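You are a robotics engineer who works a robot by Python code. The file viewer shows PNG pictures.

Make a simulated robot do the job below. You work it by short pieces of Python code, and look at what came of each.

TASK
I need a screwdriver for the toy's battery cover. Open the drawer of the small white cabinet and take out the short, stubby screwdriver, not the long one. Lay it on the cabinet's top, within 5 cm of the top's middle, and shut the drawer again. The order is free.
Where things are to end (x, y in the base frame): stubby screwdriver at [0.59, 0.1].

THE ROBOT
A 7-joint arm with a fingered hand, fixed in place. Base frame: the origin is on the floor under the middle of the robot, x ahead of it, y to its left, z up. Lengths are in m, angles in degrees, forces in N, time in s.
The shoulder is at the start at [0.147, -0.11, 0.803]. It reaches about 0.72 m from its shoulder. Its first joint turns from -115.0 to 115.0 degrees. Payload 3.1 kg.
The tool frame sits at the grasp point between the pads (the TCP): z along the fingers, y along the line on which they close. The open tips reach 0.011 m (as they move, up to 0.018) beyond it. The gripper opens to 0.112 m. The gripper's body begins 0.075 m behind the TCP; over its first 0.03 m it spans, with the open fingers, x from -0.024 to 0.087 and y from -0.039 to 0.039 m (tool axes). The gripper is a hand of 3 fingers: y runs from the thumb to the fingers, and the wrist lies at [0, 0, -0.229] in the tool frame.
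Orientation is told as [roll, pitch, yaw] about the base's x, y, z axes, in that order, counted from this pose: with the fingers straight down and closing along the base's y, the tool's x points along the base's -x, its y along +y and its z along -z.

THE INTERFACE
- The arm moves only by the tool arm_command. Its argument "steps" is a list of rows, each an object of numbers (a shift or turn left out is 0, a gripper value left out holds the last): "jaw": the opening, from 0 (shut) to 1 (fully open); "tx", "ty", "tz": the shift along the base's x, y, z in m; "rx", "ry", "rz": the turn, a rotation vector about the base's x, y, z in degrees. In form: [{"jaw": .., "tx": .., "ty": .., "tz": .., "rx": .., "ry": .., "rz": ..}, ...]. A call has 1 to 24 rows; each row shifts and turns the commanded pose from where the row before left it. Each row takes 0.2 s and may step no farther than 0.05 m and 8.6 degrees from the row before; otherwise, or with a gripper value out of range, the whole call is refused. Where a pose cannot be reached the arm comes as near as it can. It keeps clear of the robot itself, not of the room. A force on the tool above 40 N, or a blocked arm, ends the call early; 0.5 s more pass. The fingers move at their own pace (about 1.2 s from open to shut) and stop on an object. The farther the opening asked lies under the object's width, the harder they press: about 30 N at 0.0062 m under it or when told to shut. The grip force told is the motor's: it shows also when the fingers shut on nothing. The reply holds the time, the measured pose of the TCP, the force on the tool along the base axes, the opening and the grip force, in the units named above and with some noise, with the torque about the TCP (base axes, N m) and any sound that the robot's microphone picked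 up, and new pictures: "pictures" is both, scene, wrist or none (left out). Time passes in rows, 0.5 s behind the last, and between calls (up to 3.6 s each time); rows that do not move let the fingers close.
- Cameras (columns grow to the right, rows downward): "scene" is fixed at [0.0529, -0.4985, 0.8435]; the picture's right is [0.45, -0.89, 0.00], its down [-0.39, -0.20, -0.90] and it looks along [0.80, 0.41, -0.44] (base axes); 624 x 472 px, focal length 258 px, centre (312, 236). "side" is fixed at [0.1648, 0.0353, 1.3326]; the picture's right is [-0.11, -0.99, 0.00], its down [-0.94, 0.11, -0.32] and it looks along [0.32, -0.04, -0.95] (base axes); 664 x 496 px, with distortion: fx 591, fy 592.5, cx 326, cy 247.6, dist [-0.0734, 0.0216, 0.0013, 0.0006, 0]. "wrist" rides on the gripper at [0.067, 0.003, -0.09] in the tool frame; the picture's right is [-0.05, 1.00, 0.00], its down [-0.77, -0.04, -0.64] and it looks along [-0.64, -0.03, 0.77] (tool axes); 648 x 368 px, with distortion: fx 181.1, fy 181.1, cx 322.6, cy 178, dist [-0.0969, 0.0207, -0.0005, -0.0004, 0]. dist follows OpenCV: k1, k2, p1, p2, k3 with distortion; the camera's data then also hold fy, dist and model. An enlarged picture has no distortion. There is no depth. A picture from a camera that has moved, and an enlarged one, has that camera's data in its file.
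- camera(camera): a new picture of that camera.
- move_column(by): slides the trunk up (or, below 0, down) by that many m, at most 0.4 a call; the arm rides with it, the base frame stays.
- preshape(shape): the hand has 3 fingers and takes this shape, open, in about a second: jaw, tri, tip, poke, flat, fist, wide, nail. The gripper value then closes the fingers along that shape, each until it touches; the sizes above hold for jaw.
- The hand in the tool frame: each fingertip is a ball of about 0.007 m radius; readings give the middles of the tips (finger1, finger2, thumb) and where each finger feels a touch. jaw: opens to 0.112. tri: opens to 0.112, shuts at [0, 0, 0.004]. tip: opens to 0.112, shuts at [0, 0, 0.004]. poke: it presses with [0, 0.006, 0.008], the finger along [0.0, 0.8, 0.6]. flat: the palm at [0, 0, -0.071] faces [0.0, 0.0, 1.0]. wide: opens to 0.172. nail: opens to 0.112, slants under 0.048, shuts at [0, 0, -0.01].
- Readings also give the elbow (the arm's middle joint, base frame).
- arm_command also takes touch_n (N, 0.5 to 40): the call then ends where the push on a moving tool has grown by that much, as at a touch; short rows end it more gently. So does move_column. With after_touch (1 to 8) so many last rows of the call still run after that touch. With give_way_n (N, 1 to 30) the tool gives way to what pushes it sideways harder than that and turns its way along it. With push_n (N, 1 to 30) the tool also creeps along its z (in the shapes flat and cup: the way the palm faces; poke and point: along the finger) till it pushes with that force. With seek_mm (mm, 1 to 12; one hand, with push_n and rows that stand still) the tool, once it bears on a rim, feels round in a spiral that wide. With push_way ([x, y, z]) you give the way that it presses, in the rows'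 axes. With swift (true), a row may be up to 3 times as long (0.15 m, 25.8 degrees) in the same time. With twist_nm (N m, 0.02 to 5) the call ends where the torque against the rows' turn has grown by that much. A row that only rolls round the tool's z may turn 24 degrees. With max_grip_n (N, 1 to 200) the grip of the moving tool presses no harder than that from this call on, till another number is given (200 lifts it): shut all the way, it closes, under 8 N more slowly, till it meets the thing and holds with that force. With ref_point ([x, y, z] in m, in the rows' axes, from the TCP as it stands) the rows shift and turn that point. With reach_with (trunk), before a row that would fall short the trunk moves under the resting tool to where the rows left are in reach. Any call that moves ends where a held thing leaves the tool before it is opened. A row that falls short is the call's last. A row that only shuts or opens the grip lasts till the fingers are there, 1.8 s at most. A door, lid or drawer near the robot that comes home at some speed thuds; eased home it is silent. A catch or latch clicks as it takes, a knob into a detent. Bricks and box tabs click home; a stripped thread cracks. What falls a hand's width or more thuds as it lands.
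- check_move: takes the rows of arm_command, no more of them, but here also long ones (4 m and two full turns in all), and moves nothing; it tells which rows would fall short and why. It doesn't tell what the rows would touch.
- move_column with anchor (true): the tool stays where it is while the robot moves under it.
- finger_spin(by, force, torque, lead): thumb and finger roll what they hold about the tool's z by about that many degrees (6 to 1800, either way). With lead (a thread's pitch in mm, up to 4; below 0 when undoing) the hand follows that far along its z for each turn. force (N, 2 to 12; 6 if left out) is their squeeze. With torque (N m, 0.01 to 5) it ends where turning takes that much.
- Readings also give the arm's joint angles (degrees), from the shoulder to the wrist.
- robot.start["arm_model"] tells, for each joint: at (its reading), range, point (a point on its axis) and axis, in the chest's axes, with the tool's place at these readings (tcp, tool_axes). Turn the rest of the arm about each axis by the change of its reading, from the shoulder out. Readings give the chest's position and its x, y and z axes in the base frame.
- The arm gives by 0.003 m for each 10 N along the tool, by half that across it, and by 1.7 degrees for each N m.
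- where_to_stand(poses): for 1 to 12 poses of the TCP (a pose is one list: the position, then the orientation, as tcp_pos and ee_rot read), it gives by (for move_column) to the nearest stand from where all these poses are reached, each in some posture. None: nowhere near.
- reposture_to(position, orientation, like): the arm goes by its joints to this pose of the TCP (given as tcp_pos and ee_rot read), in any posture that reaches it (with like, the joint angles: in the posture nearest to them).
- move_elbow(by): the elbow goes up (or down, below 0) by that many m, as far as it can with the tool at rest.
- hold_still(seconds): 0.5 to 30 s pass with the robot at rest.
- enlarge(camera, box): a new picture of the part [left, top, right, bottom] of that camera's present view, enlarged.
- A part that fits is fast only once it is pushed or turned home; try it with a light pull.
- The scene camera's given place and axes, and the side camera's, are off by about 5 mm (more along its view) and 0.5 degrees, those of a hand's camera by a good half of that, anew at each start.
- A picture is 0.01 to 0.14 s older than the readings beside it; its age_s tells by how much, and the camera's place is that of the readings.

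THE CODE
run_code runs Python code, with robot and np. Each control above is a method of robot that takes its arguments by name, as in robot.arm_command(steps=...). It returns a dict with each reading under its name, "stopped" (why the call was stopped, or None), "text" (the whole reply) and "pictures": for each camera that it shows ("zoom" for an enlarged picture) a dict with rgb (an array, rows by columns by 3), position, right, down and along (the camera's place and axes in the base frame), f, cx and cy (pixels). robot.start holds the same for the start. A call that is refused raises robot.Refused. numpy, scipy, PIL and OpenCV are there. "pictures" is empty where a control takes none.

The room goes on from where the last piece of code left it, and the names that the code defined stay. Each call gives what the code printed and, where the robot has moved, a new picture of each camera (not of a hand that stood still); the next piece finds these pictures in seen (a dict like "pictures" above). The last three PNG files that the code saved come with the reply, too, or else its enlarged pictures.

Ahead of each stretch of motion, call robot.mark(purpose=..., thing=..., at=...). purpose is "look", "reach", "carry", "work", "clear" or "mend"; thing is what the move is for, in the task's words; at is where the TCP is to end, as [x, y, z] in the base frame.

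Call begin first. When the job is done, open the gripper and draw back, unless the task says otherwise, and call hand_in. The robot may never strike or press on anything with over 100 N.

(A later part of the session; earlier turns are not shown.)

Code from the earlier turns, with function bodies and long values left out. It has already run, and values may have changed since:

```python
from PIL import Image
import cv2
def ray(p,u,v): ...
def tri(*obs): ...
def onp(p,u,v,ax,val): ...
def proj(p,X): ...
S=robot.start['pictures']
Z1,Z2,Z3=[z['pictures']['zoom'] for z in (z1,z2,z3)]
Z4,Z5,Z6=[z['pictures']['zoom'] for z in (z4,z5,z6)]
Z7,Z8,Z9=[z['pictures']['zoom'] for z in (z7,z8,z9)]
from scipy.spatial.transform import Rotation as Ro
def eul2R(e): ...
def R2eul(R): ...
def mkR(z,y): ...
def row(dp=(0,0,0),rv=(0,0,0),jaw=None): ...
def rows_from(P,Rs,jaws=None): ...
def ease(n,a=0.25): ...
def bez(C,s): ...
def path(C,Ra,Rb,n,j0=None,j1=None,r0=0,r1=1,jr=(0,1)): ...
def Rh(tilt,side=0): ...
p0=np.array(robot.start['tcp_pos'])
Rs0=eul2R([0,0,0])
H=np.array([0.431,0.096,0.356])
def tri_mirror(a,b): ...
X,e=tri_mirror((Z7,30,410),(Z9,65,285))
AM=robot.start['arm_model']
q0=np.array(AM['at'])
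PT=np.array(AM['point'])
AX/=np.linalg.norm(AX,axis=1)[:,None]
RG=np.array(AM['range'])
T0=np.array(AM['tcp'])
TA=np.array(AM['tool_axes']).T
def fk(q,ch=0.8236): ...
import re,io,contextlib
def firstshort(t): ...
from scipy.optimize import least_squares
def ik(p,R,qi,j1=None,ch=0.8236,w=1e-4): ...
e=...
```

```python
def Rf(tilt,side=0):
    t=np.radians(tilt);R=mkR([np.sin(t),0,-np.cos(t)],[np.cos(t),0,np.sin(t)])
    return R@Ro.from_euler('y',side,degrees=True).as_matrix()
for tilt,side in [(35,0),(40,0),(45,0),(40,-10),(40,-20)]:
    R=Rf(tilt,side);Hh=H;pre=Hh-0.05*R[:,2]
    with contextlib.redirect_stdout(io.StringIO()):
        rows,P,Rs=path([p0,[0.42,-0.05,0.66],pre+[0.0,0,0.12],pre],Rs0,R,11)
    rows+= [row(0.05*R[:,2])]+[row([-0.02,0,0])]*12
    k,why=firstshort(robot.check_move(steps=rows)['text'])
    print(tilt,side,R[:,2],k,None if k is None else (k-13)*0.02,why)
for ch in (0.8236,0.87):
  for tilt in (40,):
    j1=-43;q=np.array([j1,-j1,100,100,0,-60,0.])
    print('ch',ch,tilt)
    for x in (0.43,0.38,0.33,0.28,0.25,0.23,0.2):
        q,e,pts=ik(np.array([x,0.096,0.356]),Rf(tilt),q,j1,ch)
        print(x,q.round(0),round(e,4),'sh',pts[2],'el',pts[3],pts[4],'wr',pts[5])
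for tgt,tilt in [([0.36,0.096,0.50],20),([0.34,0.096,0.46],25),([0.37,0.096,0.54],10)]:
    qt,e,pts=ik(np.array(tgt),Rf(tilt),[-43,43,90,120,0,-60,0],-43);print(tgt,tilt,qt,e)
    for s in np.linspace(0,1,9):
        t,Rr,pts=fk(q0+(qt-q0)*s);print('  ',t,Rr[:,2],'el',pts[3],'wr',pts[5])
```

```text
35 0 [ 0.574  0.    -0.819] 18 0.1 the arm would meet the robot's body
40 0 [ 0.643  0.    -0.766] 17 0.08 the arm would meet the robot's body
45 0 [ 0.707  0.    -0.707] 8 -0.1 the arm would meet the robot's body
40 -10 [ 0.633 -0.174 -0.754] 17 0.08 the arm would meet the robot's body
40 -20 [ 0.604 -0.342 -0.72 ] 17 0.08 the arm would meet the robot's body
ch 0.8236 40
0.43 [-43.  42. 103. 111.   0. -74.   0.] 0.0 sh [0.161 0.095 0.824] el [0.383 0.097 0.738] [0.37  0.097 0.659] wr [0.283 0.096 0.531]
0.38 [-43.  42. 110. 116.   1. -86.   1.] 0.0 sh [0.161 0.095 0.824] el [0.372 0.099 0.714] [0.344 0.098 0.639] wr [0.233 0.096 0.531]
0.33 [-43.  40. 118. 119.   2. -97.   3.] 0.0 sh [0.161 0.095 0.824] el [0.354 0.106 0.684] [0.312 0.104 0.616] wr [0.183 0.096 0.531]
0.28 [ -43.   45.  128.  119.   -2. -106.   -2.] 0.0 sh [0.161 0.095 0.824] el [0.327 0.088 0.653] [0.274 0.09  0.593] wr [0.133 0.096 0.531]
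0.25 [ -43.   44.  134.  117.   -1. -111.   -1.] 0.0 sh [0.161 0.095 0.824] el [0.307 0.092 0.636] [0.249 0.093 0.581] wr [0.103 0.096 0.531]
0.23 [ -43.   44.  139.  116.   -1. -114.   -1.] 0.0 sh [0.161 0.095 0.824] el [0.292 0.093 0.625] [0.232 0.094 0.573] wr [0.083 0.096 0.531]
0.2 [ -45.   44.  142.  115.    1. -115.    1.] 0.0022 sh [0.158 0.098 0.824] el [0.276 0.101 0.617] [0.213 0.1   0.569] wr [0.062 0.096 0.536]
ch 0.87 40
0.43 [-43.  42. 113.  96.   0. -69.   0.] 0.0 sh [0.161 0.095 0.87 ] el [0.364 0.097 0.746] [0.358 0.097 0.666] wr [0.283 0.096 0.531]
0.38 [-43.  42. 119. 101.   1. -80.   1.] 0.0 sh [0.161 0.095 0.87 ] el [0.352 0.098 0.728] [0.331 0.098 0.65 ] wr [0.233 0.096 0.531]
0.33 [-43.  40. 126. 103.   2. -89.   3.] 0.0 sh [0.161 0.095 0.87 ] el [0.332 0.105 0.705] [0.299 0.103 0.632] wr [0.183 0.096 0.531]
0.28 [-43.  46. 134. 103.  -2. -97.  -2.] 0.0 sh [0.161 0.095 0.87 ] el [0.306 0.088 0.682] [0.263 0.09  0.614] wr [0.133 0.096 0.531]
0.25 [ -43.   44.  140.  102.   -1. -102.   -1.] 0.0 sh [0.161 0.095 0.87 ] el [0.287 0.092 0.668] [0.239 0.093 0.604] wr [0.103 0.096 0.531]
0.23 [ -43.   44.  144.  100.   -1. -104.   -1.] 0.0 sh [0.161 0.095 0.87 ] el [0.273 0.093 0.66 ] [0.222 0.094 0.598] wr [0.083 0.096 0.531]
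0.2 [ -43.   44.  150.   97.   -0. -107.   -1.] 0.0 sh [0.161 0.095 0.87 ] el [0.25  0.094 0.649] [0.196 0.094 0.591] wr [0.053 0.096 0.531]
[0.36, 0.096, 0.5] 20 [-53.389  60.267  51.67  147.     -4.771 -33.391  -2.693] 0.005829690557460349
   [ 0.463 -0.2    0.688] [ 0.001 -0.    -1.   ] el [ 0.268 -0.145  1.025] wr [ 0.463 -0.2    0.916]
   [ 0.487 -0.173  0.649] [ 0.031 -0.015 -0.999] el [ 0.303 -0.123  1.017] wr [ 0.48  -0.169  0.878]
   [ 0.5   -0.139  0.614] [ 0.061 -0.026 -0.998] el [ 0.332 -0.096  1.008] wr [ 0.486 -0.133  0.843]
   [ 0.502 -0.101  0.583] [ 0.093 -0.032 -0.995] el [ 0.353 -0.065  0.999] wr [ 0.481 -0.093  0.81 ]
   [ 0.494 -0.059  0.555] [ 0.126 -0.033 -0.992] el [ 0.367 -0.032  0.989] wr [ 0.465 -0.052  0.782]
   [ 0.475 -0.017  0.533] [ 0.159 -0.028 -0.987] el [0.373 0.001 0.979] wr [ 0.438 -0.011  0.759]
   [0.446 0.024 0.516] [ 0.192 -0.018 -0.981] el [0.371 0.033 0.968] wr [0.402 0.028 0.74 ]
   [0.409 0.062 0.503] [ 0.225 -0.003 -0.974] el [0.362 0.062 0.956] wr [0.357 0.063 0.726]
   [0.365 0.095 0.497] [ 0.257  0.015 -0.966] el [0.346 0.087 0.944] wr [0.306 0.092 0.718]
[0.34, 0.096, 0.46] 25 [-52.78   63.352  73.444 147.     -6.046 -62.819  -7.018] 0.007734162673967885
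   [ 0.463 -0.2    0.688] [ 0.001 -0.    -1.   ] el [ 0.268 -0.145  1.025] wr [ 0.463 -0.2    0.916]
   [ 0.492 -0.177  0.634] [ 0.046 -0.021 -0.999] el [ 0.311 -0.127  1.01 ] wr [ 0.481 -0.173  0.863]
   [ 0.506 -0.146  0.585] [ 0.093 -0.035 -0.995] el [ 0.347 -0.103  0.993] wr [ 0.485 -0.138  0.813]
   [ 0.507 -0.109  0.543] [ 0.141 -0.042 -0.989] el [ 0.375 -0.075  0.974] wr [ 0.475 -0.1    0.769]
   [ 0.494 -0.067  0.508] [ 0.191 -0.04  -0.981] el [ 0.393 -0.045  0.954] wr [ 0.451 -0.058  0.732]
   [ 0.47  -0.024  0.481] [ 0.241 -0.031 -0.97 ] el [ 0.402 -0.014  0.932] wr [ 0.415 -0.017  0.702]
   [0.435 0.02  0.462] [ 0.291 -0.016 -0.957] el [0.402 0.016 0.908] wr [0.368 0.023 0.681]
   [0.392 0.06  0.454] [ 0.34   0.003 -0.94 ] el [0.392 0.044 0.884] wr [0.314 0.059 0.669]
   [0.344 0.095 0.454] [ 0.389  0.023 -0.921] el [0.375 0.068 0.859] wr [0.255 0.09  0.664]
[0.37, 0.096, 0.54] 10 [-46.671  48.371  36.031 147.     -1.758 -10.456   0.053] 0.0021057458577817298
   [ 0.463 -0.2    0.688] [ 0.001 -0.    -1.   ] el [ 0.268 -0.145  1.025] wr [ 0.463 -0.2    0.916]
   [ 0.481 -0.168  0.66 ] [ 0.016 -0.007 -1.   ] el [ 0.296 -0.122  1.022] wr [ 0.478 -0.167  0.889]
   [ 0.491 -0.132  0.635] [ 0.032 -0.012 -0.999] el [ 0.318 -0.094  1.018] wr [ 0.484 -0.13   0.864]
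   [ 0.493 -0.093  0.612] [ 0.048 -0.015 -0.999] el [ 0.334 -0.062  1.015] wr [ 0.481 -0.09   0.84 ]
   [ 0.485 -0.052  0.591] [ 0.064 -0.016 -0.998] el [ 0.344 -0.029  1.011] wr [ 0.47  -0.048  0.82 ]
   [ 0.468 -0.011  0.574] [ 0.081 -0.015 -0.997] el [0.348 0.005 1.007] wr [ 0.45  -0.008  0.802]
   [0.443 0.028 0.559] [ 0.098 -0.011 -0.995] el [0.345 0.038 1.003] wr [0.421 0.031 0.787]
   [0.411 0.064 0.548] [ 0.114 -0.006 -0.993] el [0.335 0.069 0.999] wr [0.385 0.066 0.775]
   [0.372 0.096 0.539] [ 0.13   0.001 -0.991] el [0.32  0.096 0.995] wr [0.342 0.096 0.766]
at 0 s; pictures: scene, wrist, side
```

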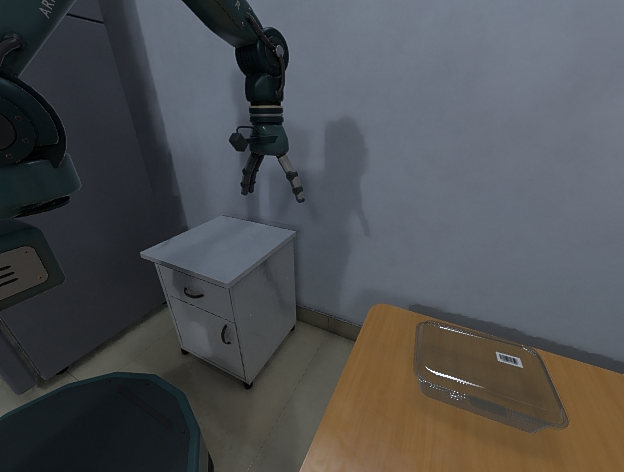

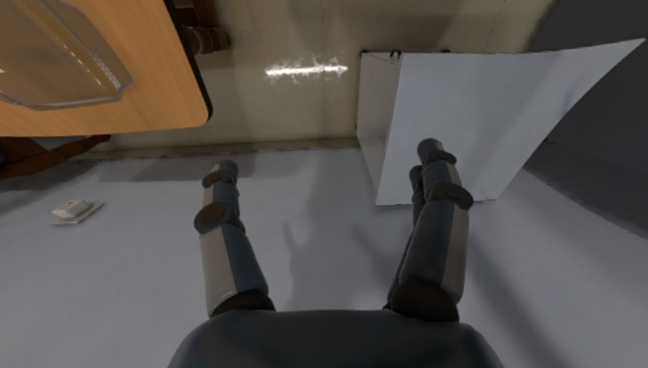

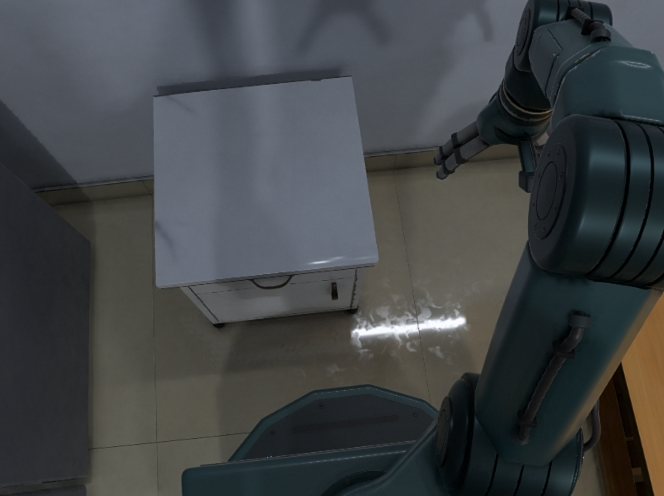

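```python
tgt=np.array([0.405,0.096,0.545]);Rt=Rf(0)
qt,e,pts=ik(tgt,Rt,[-43,43,50,130,0,0,0],-43);print(qt,e,R2eul(Rt))
zs=[fk(q0+(qt-q0)*s)[0] for s in np.linspace(0,1,9)];print(np.array(zs))
assert e<1e-3 and min(z[2] for z in zs)>0.53
robot.mark(purpose='reach',thing='drawer handle',at=[0.431,0.096,0.356])
r=robot.reposture_to(position=tgt.tolist(),orientation=R2eul(Rt).round(2).tolist(),like=qt.round(1).tolist())
print(r['text'])
```

```text
[-43.     42.719  37.32  132.25    0.119  10.499   0.17 ] 5.397494394163387e-07 [  0.   0. -90.]
[[ 0.463 -0.2    0.688]
 [ 0.482 -0.167  0.665]
 [ 0.493 -0.131  0.644]
 [ 0.498 -0.092  0.624]
 [ 0.494 -0.051  0.605]
 [ 0.483 -0.011  0.588]
 [ 0.464  0.028  0.572]
 [ 0.438  0.064  0.558]
 [ 0.405  0.096  0.545]]
t: 3.6
tcp_pos: [0.4053, 0.0948, 0.5449]
ee_rot: [0.0, -0.2, -89.9]
wrist_force: [0.5, -0.8, 0.0]
ft_torque: [-0.01, 0.02, 0.0]
gripper_width: 0.1118
gripper_force: 0.0
shape: jaw
fingertips: [[0.0101, 0.0611, 0.0052], [-0.0095, 0.0614, 0.0051], [0.0001, -0.063, 0.0044]]
joint angles: [-41.3, 40.6, 36.3, 133.5, -1.2, 10.2, 1.9]
elbow: [0.3312, 0.0962, 0.9979]
trunk travel left (down, up): [-0.4, 0.59]
chest position: [0.0011, 0.0017, 0.8226]
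chest axes: [[1.0, 0.0, -0.0013], [0.0, 1.0, -0.002], [0.0013, 0.002, 1.0]]
at 4 s; pictures: scene, wrist, side
```

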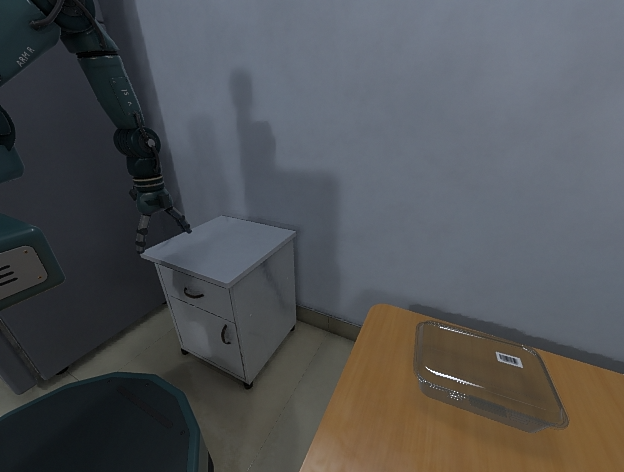

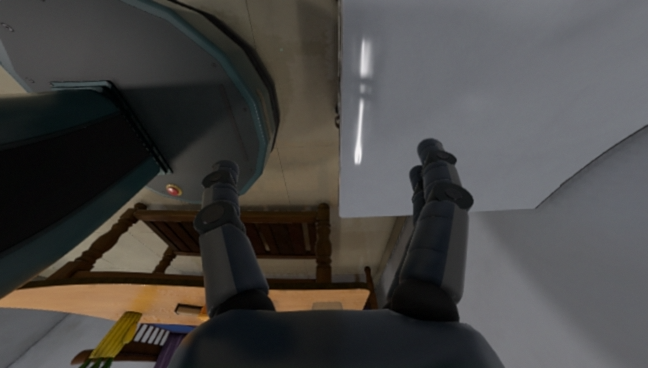

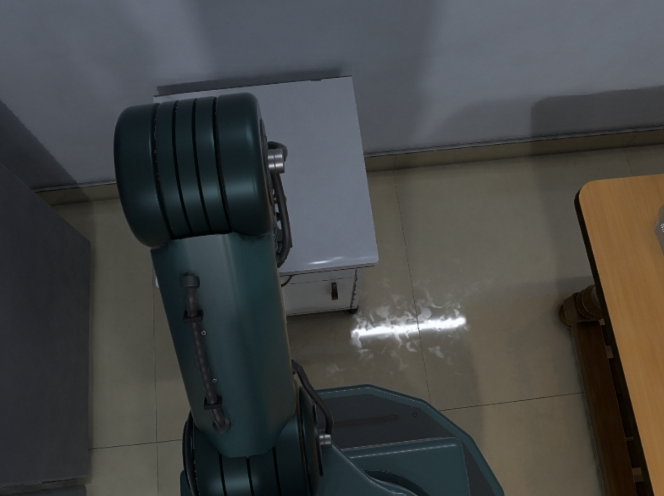

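```python
W1=seen['wrist']
print('edge',onp(W1,340,217,2,0.461),onp(W1,341,100,2,0.461),onp(W1,342,10,2,0.461), onp(W1,535,208,2,0.461))
print(tri((W1,340,217),(Z1,318,199)),tri((W1,340,217),(Z2,608,198)),tri((W1,340,217),(S['wrist'],402,54)))
pc=np.array([0.405,0.096,0.545])
R=Rf(40);pre=H-0.035*R[:,2]
C=[pc,[0.365,0.096,0.49],[0.365,0.096,0.435],pre]
with contextlib.redirect_stdout(io.StringIO()):
    rows,P,Rs=path(C,Rf(0),R,9,r0=0.15,r1=0.95)
rows+= [row(0.035*R[:,2])]+[row([-0.02,0,0])]*12
print(robot.check_move(steps=rows)['text'])
for p,Rr in zip(P,Rs):
    print(p,Rr[:,2],'wrist d',np.linalg.norm(p-0.229*Rr[:,2]-[0.163,0.096,0.823]).round(3),'body',p+Rr@[0,.039,-.075],'kn',p+Rr@[0,.045,-.04])
```

```text
edge [ 0.425 -0.061  0.461] [0.424 0.113 0.461] [0.424 0.179 0.461] [ 0.751 -0.062  0.461]
(array([ 0.428, -0.071,  0.454]), [0.002030380515448808, 0.002030380515448729]) (array([ 0.428, -0.077,  0.449]), [0.0018145824689527786, 0.0018145824689527479]) (array([ 0.425, -0.074,  0.451]), [0.0014522662452355318, 0.0014522662452355482])
every row is in reach
fingertips at the last pose, as now bent (base frame): [[0.242, 0.106, 0.392], [0.242, 0.086, 0.392], [0.145, 0.096, 0.312]]
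[0.405 0.096 0.545] [ 0.  0. -1.] wrist d 0.247 body [0.444 0.096 0.62 ] kn [0.45  0.096 0.585]
[0.4   0.096 0.538] [ 0.  0. -1.] wrist d 0.244 body [0.439 0.096 0.613] kn [0.445 0.096 0.578]
[0.39  0.096 0.521] [ 0.01  0.   -1.  ] wrist d 0.236 body [0.428 0.096 0.596] kn [0.435 0.096 0.561]
[0.381 0.096 0.499] [ 0.128  0.    -0.992] wrist d 0.212 body [0.41  0.096 0.578] kn [0.42  0.096 0.544]
[0.376 0.096 0.475] [ 0.244  0.    -0.97 ] wrist d 0.201 body [0.395 0.096 0.557] kn [0.41  0.096 0.525]
[0.376 0.096 0.451] [ 0.357  0.    -0.934] wrist d 0.206 body [0.386 0.096 0.535] kn [0.404 0.096 0.505]
[0.382 0.096 0.428] [ 0.464  0.    -0.886] wrist d 0.223 body [0.382 0.096 0.512] kn [0.403 0.096 0.484]
[0.392 0.096 0.406] [ 0.566  0.    -0.825] wrist d 0.249 body [0.382 0.096 0.49 ] kn [0.407 0.096 0.465]
[0.403 0.096 0.39 ] [ 0.642  0.    -0.766] wrist d 0.274 body [0.385 0.096 0.472] kn [0.412 0.096 0.449]
[0.409 0.096 0.383] [ 0.643  0.    -0.766] wrist d 0.282 body [0.39  0.096 0.465] kn [0.417 0.096 0.442]
at 4 s; pictures: scene, wrist, side
```

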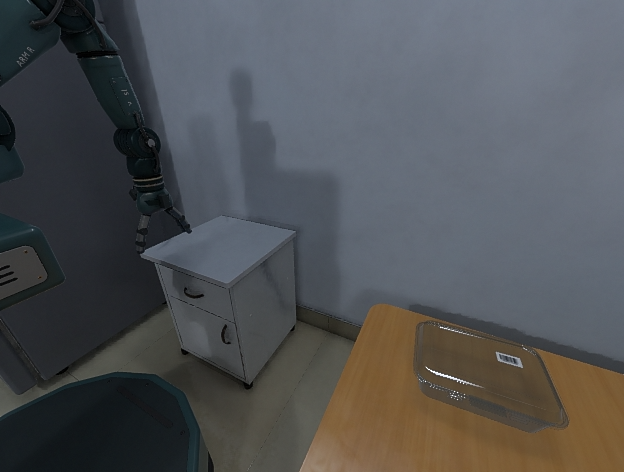

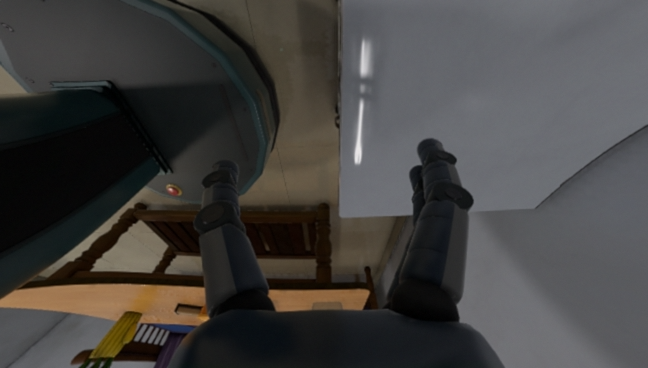

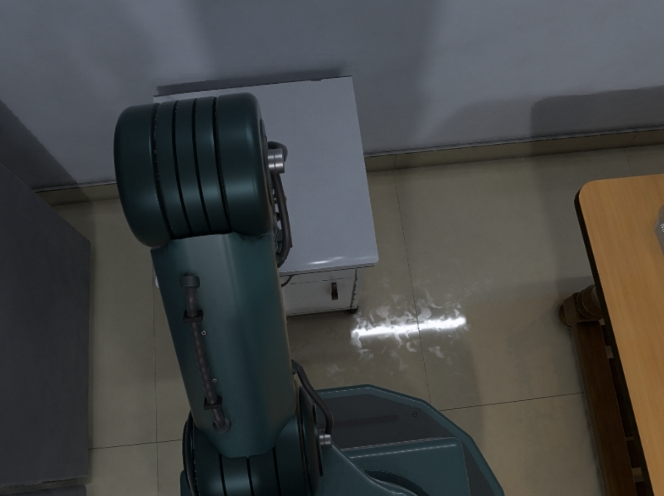

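```python
H=np.array([0.431,0.096,0.352])
R=Rf(40);pre=H-0.042*R[:,2]
C=[pc,[0.365,0.096,0.49],[0.365,0.096,0.43],pre]
rows,P,Rs=path(C,Rf(0),R,11,r0=0.2,r1=0.97)
rows[0]['jaw']=0.2
print(robot.check_move(steps=rows)['text'])
r=robot.arm_command(steps=rows);print(r['text'])
cmdP=pre.copy();cmdR=R.copy()
za=robot.enlarge(camera='scene',box=[150,245,230,315])
zb=robot.enlarge(camera='wrist',box=[250,40,410,200])
```

```text
max step 0.0193 5.74
every row is in reach
fingertips at the last pose, as now bent (base frame): [[0.455, 0.106, 0.42], [0.455, 0.086, 0.42], [0.358, 0.096, 0.341]]
t: 6.3
tcp_pos: [0.404, 0.0964, 0.3855]
ee_rot: [40.0, 0.1, -90.1]
wrist_force: [-0.1, -0.2, 0.7]
ft_torque: [0.04, 0.01, -0.04]
gripper_width: 0.0229
gripper_force: 0.1
shape: jaw
fingertips: [[0.0097, 0.0182, 0.0041], [-0.01, 0.0186, 0.0037], [0.0002, -0.0189, 0.0025]]
joint angles: [-66.6, 80.3, 95.9, 114.2, -9.4, -69.5, -7.0]
elbow: [0.3387, 0.0747, 0.7752]
joints allow a turn about the tool's z of: [170.0, -160.0]
trunk travel left (down, up): [-0.4, 0.59]
chest position: [0.0006, 0.0022, 0.8322]
chest axes: [[1.0, 0.0, -0.0009], [0.0, 1.0, -0.0021], [0.0009, 0.0021, 1.0]]
at 6 s; pictures: scene, wrist, side, 100_zoom.png, 101_zoom.png
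```

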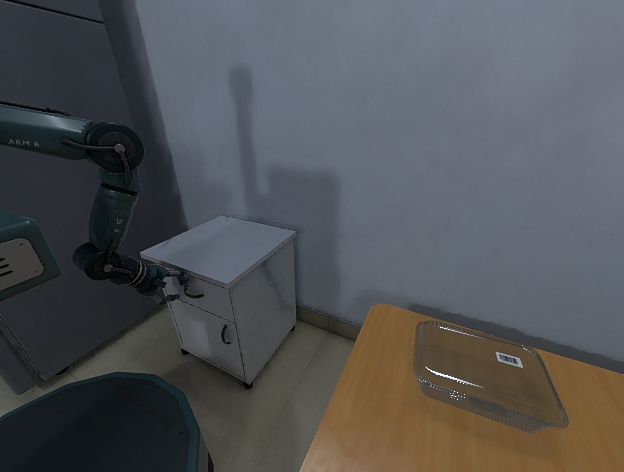

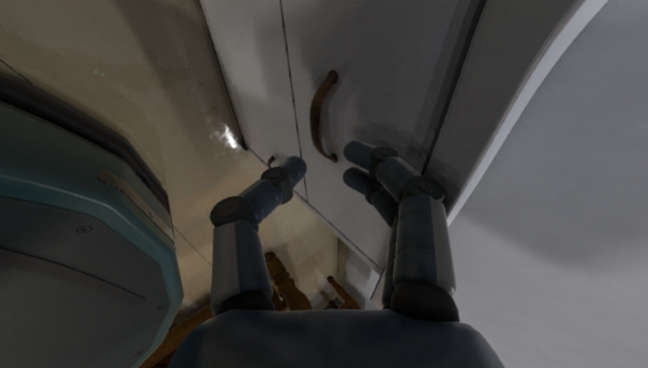

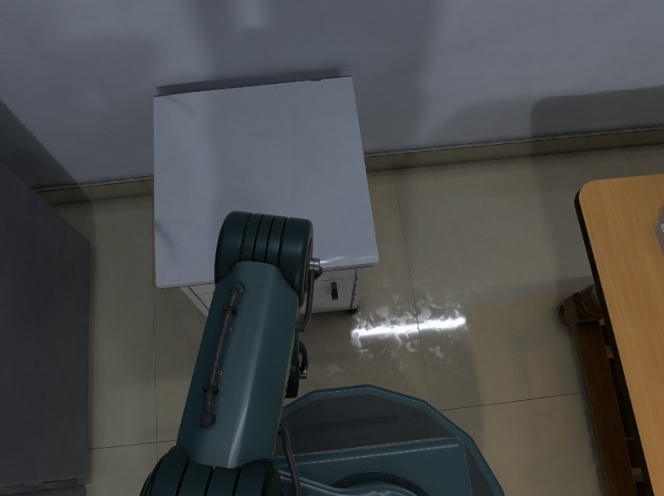

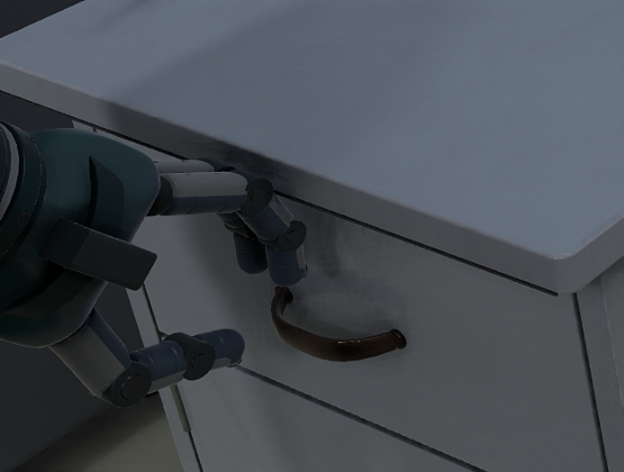

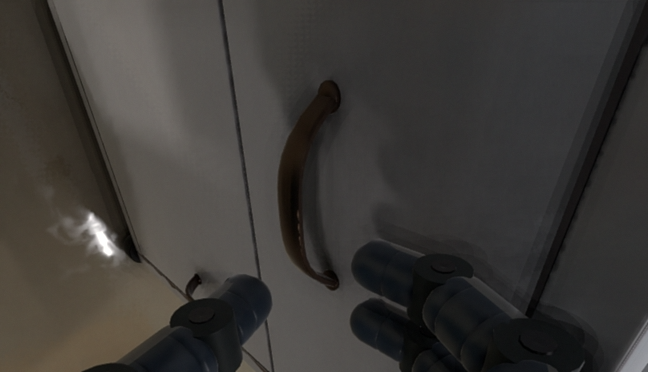

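```python
Za,Zb=za['pictures']['zoom'],zb['pictures']['zoom'];W2=seen['wrist']
tp=np.array(r['tcp_pos']);tR=eul2R(r['ee_rot'])
tips=[tp+tR@np.array(f) for f in r['fingertips']]
for t in tips: print(t,'scene',proj(Za,t),'wrist',proj(Zb,t))
print('hL',tri((Zb,330,96),(Z5,170,166)),tri((Zb,330,96),(Z4,135,247)))
print('hR',tri((Zb,332,280),(Z5,434,271)),tri((Zb,332,280),(Z4,480,208)))
for uv in [(279,180),(291,180),(302,180),(279,200),(290,200),(301,200)]:
    print(uv,onp(Zb,*uv,1,0.097),onp(Zb,*uv,0,0.431))
# knuckles in tool frame (finger1 plane x=+0.01+0.009)
def tool_on(p,u,v,x):
    o,d=ray(p,u,v);o=tR.T@(o-tp);d=tR.T@d;return o+d*(x-o[0])/d[0]
for nm,uv in dict(tip=(353,152),dip=(384,152),pip=(422,184),pipout=(444,195),base=(425,295),baseout=(457,300)).items():
    print(nm,tool_on(W2,*uv,0.01),tool_on(W2,*uv,0.019))
for nm,uv in dict(tip=(287,270),dip=(293,236),pip=(259,192),pipout=(262,178),base=(160,197)).items():
    print(nm,tool_on(Za,*uv,-0.01),tool_on(Za,*uv,-0.019))
```

```text
[0.421 0.106 0.394] scene [252.106 274.778] wrist [366.023 262.349]
[0.421 0.086 0.395] scene [284.175 286.689] wrist [364.285 318.632]
[0.391 0.097 0.371] scene [218.646 364.561] wrist [237.405 298.639]
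hL (array([0.451, 0.138, 0.35 ]), [0.0021299414406358856, 0.002129941440635994]) (array([0.452, 0.135, 0.344]), [0.0020990301186126483, 0.002099030118612797])
hR (array([0.451, 0.066, 0.35 ]), [0.0021876104008784546, 0.0021876104008785114]) (array([0.452, 0.061, 0.344]), [0.0010946984765450088, 0.001094698476544853])
(279, 180) [0.458 0.097 0.303] [0.431 0.113 0.341]
(291, 180) [0.462 0.097 0.307] [0.431 0.115 0.348]
(302, 180) [0.465 0.097 0.311] [0.431 0.117 0.354]
(279, 200) [0.443 0.097 0.322] [0.431 0.106 0.34 ]
(290, 200) [0.447 0.097 0.326] [0.431 0.108 0.347]
(301, 200) [0.45  0.097 0.329] [0.431 0.109 0.353]
tip [0.01  0.02  0.001] [ 0.019  0.017 -0.013]
dip [0.01  0.038 0.   ] [ 0.019  0.032 -0.014]
pip [ 0.01   0.048 -0.029] [ 0.019  0.041 -0.039]
pipout [ 0.01   0.055 -0.037] [ 0.019  0.047 -0.045]
base [ 0.01   0.03  -0.075] [ 0.019  0.026 -0.077]
baseout [ 0.01   0.039 -0.077] [ 0.019  0.033 -0.079]
tip [-0.01   0.025  0.001] [-0.019  0.025 -0.008]
dip [-0.01   0.038 -0.005] [-0.019  0.038 -0.014]
pip [-0.01   0.049 -0.033] [-0.019  0.049 -0.041]
pipout [-0.01   0.054 -0.035] [-0.019  0.054 -0.043]
base [-0.01   0.033 -0.074] [-0.019  0.033 -0.082]
at 6 s; pictures: none, as the robot has not moved
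```

```python
def save(p,name,gain=1.0,marks=(),scale=1):
    im=np.clip(p['rgb'].astype(float)*gain,0,255).astype(np.uint8)
    if scale!=1: im=cv2.resize(im,None,fx=scale,fy=scale,interpolation=cv2.INTER_CUBIC)
    im=im.copy()
    for m in marks:
        u=(proj(p,m)+.5)*scale-.5;cv2.drawMarker(im,(int(round(u[0])),int(round(u[1]))),(255,0,0),cv2.MARKER_CROSS,9,1)
    Image.fromarray(im).save(name)
Zc=robot.enlarge(camera='scene',box=[166,268,210,304])['pictures']['zoom']
Zd=robot.enlarge(camera='wrist',box=[270,120,420,205])['pictures']['zoom']
Ze=robot.enlarge(camera='wrist',box=[280,60,400,175])['pictures']['zoom']
save(Zc,'a.png',2.2,tips);save(Zd,'b.png',2.5,tips,1.5);save(Ze,'c.png',2.5,tips,1.5)
print(Zc['f'],Zd['f'],Ze['f'])
for t in tips: print(proj(Zc,t),proj(Zd,t)*1.5)
```

```text
3385.6 758.0 552.5
[221.873 232.705] [509.767 204.819]
[284.228 255.866] [504.743 367.487]
[156.813 407.28 ] [138.038 309.703]
at 6 s; pictures: a.png, b.png, c.png
```

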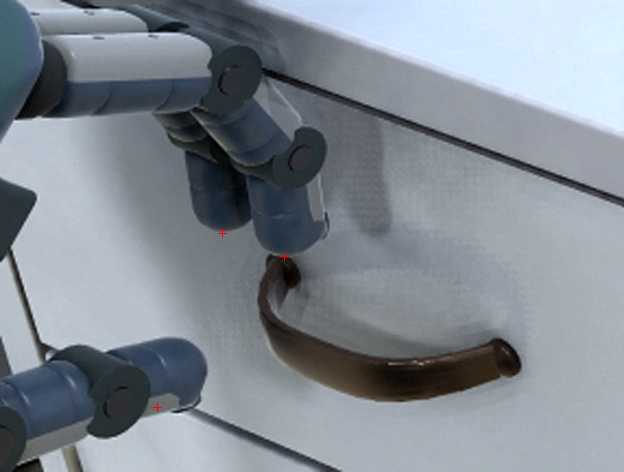

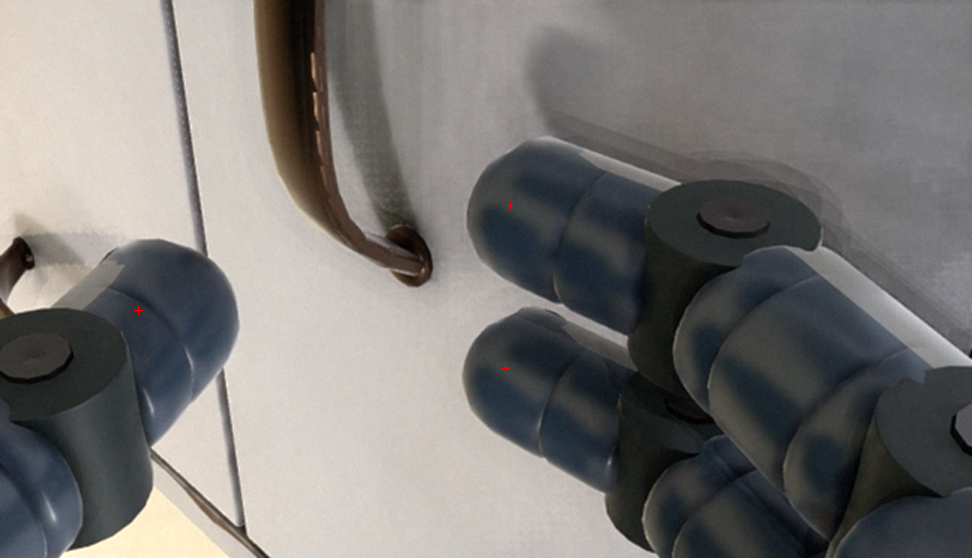

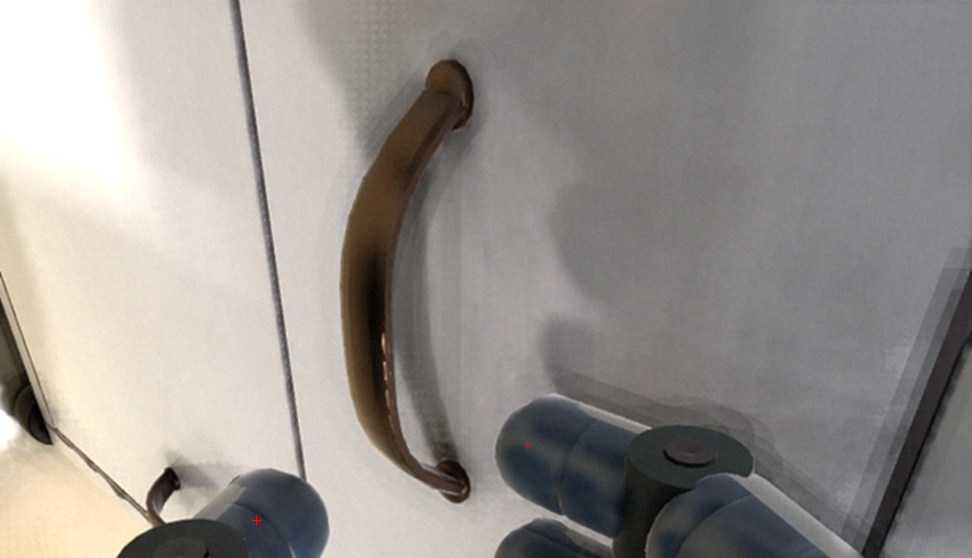

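```python
def corr(p,c,hand):
    q=dict(p);B=np.column_stack([p['right'],p['down'],p['along']])
    q['position']=np.array(p['position'])+B@c[:3]
    B2=B@Ro.from_rotvec(c[3:]).as_matrix();q['right'],q['down'],q['along']=B2.T
    return q
s15=lambda u,v:((u+.5)/1.5-.5,(v+.5)/1.5-.5)
OBS=[('scene',Zc,'t0',(221,201),4),('scene',Zc,'t1',(285,222),4),('scene',Zc,'t2',(175,370),5),
('wrist',Zd,'t0',s15(540,213),3),('wrist',Zd,'t1',s15(530,374),3),('wrist',Zd,'t2',s15(166,313),3),
('scene',Zc,'hL',(283,270),3),('scene',Zc,'hR',(504,357),3),
('wrist',Ze,'hL',s15(450,94),2),('wrist',Ze,'hR',s15(452,481),2),
('side',Z4,'hL',(135,245),4),('side',Z4,'hR',(478,207),4),
('scene',Z1,'FL',(121,129),1.5),('side',Z2,'FL',(42,263),2),
('scene',Z3,'FR',(533,208),4),('side',Z2,'FR',(608,198),2),('wrist',W1,'FR',(341,216.5),1),('wrist',Z6,'FR',(286,138),3),
('scene',Z1,'BL',(305,45),1.5),('side',S['side'],'BL',(153,97),1),('wrist',S['wrist'],'BL',(496,199),1.5),
('scene',Z1,'BR',(472,81),1.5),('side',S['side'],'BR',(352,76),1),('wrist',W1,'BR',(535,208),1.5),('wrist',S['wrist'],'BR',(377,205),1.5),
('wrist',S['wrist'],'FL',(645,38),2)]
names=['hL','hR','FL','FR','BL','BR'];X0=np.array([[.45,.132,.35],[.45,.06,.35],[.425,.268,.455],[.425,-.075,.455],[.76,.268,.455],[.76,-.075,.455]])
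cams=['scene','side','wrist'];sig={'scene':[.005,.005,.008,.008,.008,.008],'side':[.005,.005,.008,.008,.008,.008],'wrist':[.003,.003,.004,.005,.005,.005]}
def resb(x,pr=False):
    c={k:x[6*i:6*i+6] for i,k in enumerate(cams)};X=dict(zip(names,x[18:].reshape(-1,3)));X.update({'t%d'%i:t for i,t in enumerate(tips)})
    out=[c[k]/sig[k] for k in cams]
    for cam,p,n,uv,s in OBS:
        e=(proj(corr(p,c[cam],0),X[n])-uv)/s;out.append(e)
        if pr: print(cam,n,e*s)
    out.append([(X['hL'][2]-X['hR'][2])/.0005]+[(X[k][2]-X['FR'][2])/.0005 for k in('FL','BL','BR')])
    return np.concatenate(out)
sol=least_squares(resb,np.r_[np.zeros(18),X0.ravel()],loss='soft_l1',x_scale=.005);resb(sol.x,True)
np.set_printoptions(precision=4)
CC={k:sol.x[6*i:6*i+6] for i,k in enumerate(cams)};print(CC);XX=dict(zip(names,sol.x[18:].reshape(-1,3)));print(XX)
cor=lambda p,k:corr(p,CC[k],0)
hz=XX['hL'][2];hy=(XX['hL'][1]+XX['hR'][1])/2
print('bar top inner',onp(cor(Z4,'side'),310,303,2,hz+.005),'top outer',onp(cor(Z4,'side'),311,313,2,hz+.005),'bottom outer',onp(cor(Z4,'side'),312,326,2,hz-.005))
Zec=cor(Ze,'wrist')
for uv in [(341,290),(385,290),(394,290),(345,340),(383,340),(394,340)]:
    o,d=ray(Zec,*s15(*uv));print(uv,onp(Zec,*s15(*uv),2,hz+.005),onp(Zec,*s15(*uv),2,hz-.005))
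print(onp(cor(Z5,'scene'),228,252,1,hy),onp(cor(Z5,'scene'),225,303,1,hy))
```

```text
scene t0 [ 3.277 -1.647]
scene t1 [ 1.835 -0.005]
scene t2 [-14.086   3.39 ]
wrist t0 [ 0.345 -2.322]
wrist t1 [ 1.706 -0.668]
wrist t2 [-1.513  1.687]
scene hL [-0.575 -1.351]
scene hR [-0.235  1.316]
wrist hL [-0.432  0.434]
wrist hR [ 0.514 -0.61 ]
side hL [-0.635 -1.032]
side hR [ 1.008 -0.005]
scene FL [ 0.606 -0.073]
side FL [ 0.398 -0.417]
scene FR [-0.656 -0.089]
side FR [-0.021  3.645]
wrist FR [-0.572 -0.002]
wrist FR [-0.359  4.39 ]
scene BL [0.126 0.032]
side BL [-0.071 -0.036]
wrist BL [-0.119 -0.458]
scene BR [-0.231  0.098]
side BR [-0.49  -0.249]
wrist BR [-0.544  0.011]
wrist BR [-1.805 -0.091]
wrist FL [1.212 0.068]
{'scene': array([-0.0005,  0.0027, -0.0003, -0.0084,  0.0014,  0.0048]), 'side': array([-0.0009,  0.0024,  0.0002, -0.0012, -0.0027,  0.0029]), 'wrist': array([-0.0026, -0.0009,  0.0011, -0.0023, -0.0009,  0.0011])}
{'hL': array([0.4488, 0.1374, 0.3449]), 'hR': array([0.4484, 0.0651, 0.345 ]), 'FL': array([0.4256, 0.2744, 0.4501]), 'FR': array([ 0.4241, -0.0725,  0.4502]), 'BL': array([0.766 , 0.2736, 0.4502]), 'BR': array([ 0.7663, -0.0754,  0.4502])}
bar top inner [0.4304 0.1017 0.3499] top outer [0.4282 0.1016 0.3499] bottom outer [0.4281 0.1023 0.3399]
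(341, 290) [0.4209 0.1153 0.3499] [0.4278 0.1107 0.3399]
(385, 290) [0.4295 0.1128 0.3499] [0.4373 0.108  0.3399]
(394, 290) [0.4314 0.1123 0.3499] [0.4393 0.1074 0.3399]
(345, 340) [0.4207 0.1071 0.3499] [0.4276 0.1018 0.3399]
(383, 340) [0.4284 0.1046 0.3499] [0.4361 0.099  0.3399]
(394, 340) [0.4308 0.1038 0.3499] [0.4387 0.0982 0.3399]
[0.4332 0.1012 0.3478] [0.43   0.1012 0.338 ]
at 6 s; pictures: none, as the robot has not moved
```

```python
Zdc=cor(Zd,'wrist');Zcc=cor(Zc,'scene')
for x in (0.018,0.02): print('dip',tool_on(Zdc,*s15(733,219),x),tool_on(Zdc,*s15(822,232),x),tool_on(Zdc,*s15(646,215),x),'pip',tool_on(cor(W2,'wrist'),422,183,x))
print('dip',tool_on(Zcc,301,159,-0.019),'pip',tool_on(Zcc,233,80,-0.019))
H=np.array([0.4295,0.101,0.345])
for tilt in (44,47,50,53):
    R=Rf(tilt);G=H-0.001*R[:,2]
    rows=[row(G-cmdP,Ro.from_matrix(R@cmdR.T).as_rotvec(degrees=True))]+[row([-0.02,0,0])]*11
    k,why=firstshort(robot.check_move(steps=rows)['text'])
    print(tilt,k,None if k is None else (k-2)*0.02,why)
```

```text
dip [ 0.018   0.0305 -0.0121] [ 0.018   0.0367 -0.0145] [ 0.018  0.024 -0.011] pip [ 0.018   0.0395 -0.0358]
dip [ 0.02    0.0293 -0.0152] [ 0.02    0.0352 -0.0175] [ 0.02    0.023  -0.0142] pip [ 0.02    0.0379 -0.0379]
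dip [-0.019   0.0315 -0.0101] pip [-0.019   0.0409 -0.0367]
44 None None 
47 None None 
50 None None 
53 None None
at 6 s; pictures: scene, wrist, side
```

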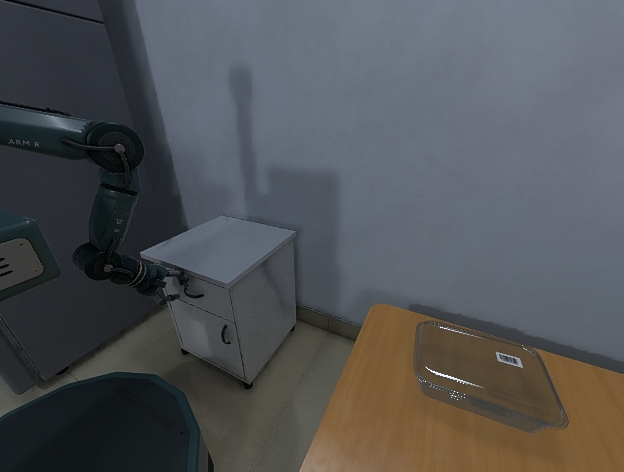

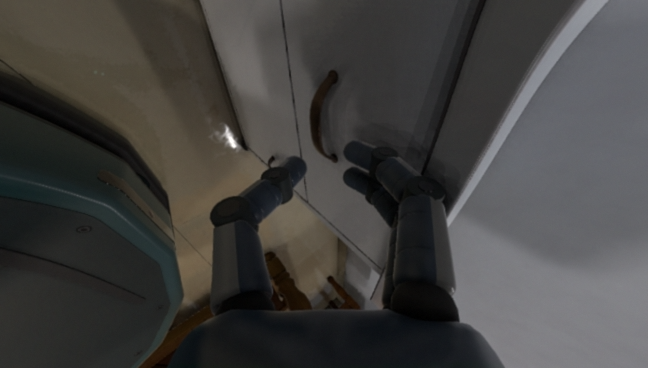

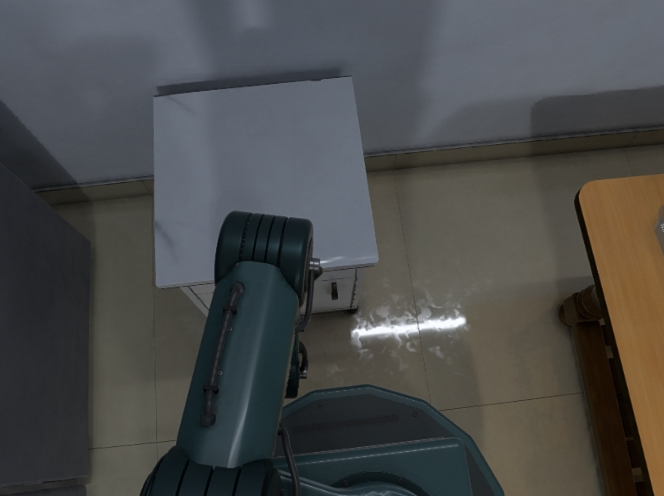

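```python
R=Rf(48);G=np.array([0.4272,0.101,0.3445])
C=[cmdP,G+[-0.014,0,0.022],G]
rows,P,Rs=path(C,cmdR,R,6,r0=0,r1=0.7)
rows[0]['jaw']=0.16
robot.mark(purpose='reach',thing='drawer handle',at=G.tolist())
r=robot.arm_command(steps=rows,touch_n=8);print(r['text'])
cmdP=G.copy();cmdR=R.copy()
if r['stopped'] is None and np.linalg.norm(r['wrist_force'])<5:
    r=robot.arm_command(steps=[row(jaw=0)],max_grip_n=25);print(r['text'])
Zc=robot.enlarge(camera='scene',box=[166,272,210,308])['pictures']['zoom']
Zd=robot.enlarge(camera='wrist',box=[255,100,405,215])['pictures']['zoom']
save(Zc,'a.png',2.2);save(Zd,'b.png',2.5)
```

```text
max step 0.0093 2.3
t: 8.5
tcp_pos: [0.4257, 0.1011, 0.3456]
ee_rot: [47.9, 0.2, -89.9]
wrist_force: [0.4, 0.2, -0.3]
ft_torque: [0.0, 0.02, -0.03]
gripper_width: 0.0171
gripper_force: 0.0
shape: jaw
fingertips: [[0.0102, 0.0148, 0.0039], [-0.0101, 0.0158, 0.0039], [-0.0004, -0.017, 0.0045]]
joint angles: [-66.1, 77.8, 110.4, 94.7, -9.3, -72.7, -4.9]
elbow: [0.3213, 0.0842, 0.7198]
joints allow a turn about the tool's z of: [170.0, -160.0]
trunk travel left (down, up): [-0.409, 0.581]
chest position: [0.0006, 0.0023, 0.8322]
chest axes: [[1.0, 0.0, -0.0009], [0.0, 1.0, -0.0022], [0.0009, 0.0022, 1.0]]
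t: 9.8
tcp_pos: [0.4271, 0.1005, 0.3437]
ee_rot: [47.6, 0.1, -90.0]
wrist_force: [0.9, 0.4, -1.3]
mean force: [0.63, 0.01, -0.31]
ft_torque: [0.0, 0.14, 0.02]
gripper_width: 0.0044
gripper_force: 25.2
shape: jaw
fingertips: [[0.0107, 0.0083, 0.0041], [-0.0108, 0.0081, 0.0053], [0.0011, -0.0069, 0.0017]]
touch: [[0.01, 0.0068, -0.0003], [-0.0104, 0.0064, 0.0001], [0.0005, -0.0018, 0.0034]]
joint angles: [-66.0, 77.6, 110.5, 94.5, -9.2, -72.2, -4.8]
elbow: [0.3214, 0.0884, 0.719]
joints allow a turn about the tool's z of: [170.0, -160.0]
trunk travel left (down, up): [-0.409, 0.581]
chest position: [0.0018, 0.0031, 0.8317]
chest axes: [[1.0, 0.0, -0.0016], [0.0, 1.0, -0.0024], [0.0016, 0.0024, 1.0]]
at 10 s; pictures: scene, wrist, side, a.png, b.png
```

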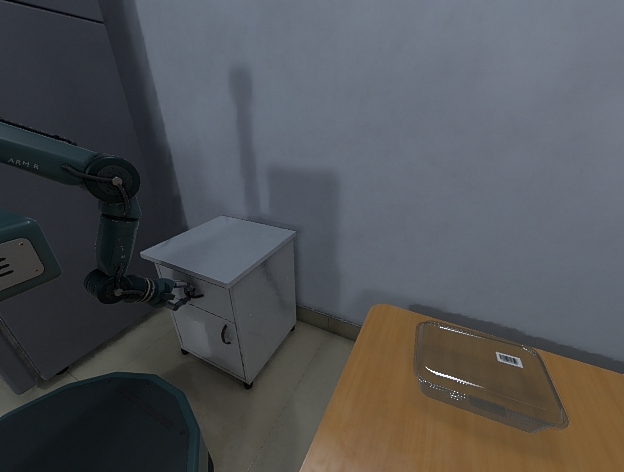

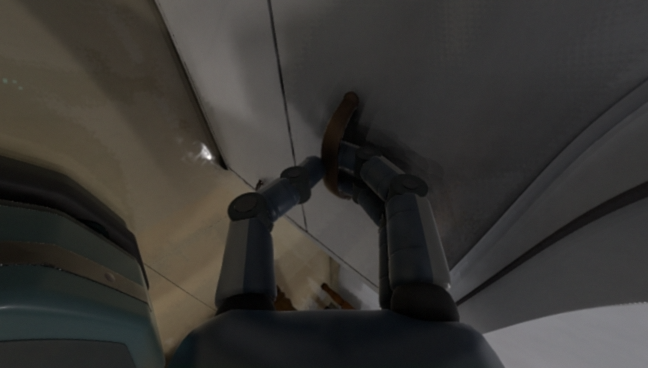

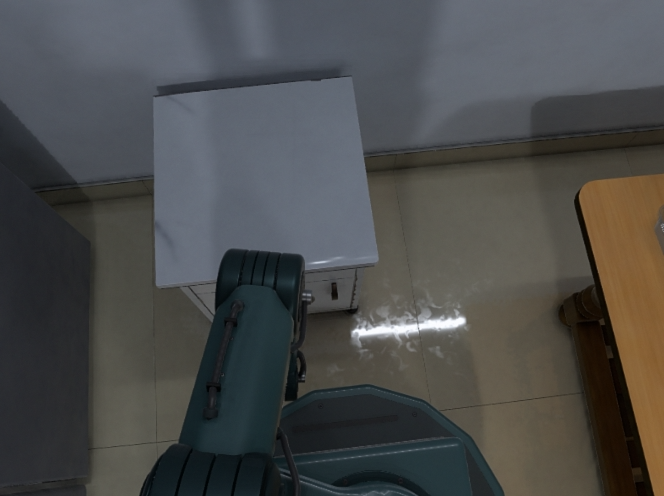

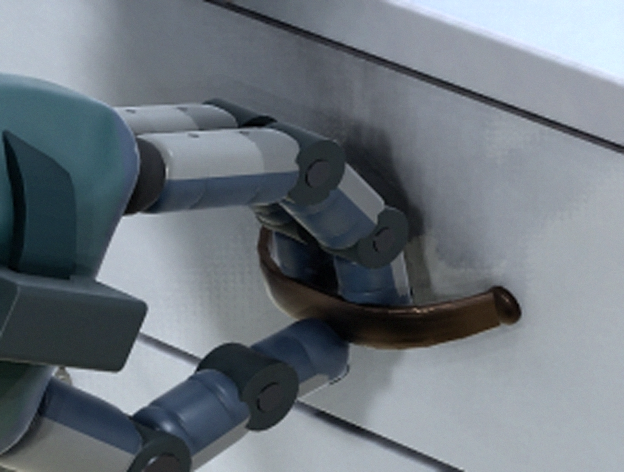

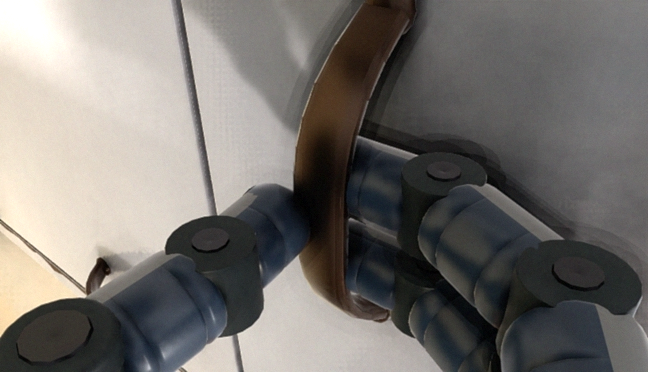

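```python
D=np.array([-0.19,0.0007,0])
s=ease(16,0.15);rows=[row(D*(s[i+1]-s[i])) for i in range(16)]
print(robot.check_move(steps=rows)['text'])
robot.mark(purpose='work',thing='drawer',at=(cmdP+D).tolist())
r=robot.arm_command(steps=rows,touch_n=16);print(r['text'])
Zc=robot.enlarge(camera='scene',box=[90,250,250,370])['pictures']['zoom']
Zd=robot.enlarge(camera='side',box=[150,240,400,430])['pictures']['zoom']
save(Zc,'a.png',2.2);save(Zd,'b.png',2.2)
```

```text
every row is in reach
fingertips at the last pose, as now bent (base frame): [[0.246, 0.111, 0.348], [0.246, 0.091, 0.348], [0.234, 0.101, 0.338]]
t: 19.6
tcp_pos: [0.2387, 0.1006, 0.3439]
ee_rot: [47.6, 0.1, -90.0]
wrist_force: [2.1, -1.5, -1.5]
ft_torque: [0.01, 0.16, -0.01]
gripper_width: 0.0035
gripper_force: 25.2
shape: jaw
fingertips: [[0.0097, 0.0069, 0.0038], [-0.0108, 0.0064, 0.004], [-0.0001, -0.0074, 0.0023]]
touch: [[0.0105, 0.0062, -0.0004], [-0.0093, 0.0062, 0.0], [-0.0006, -0.0029, 0.0038]]
joint angles: [-77.9, 15.2, 136.3, 104.2, 41.0, -88.0, 51.0]
elbow: [0.1535, 0.2619, 0.6374]
joints allow a turn about the tool's z of: [170.0, -150.0]
trunk travel left (down, up): [-0.409, 0.581]
chest position: [0.0002, 0.0027, 0.8317]
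chest axes: [[1.0, 0.0, -0.0002], [0.0, 1.0, -0.0029], [0.0002, 0.0029, 1.0]]
at 20 s; pictures: scene, wrist, side, a.png, b.png
```

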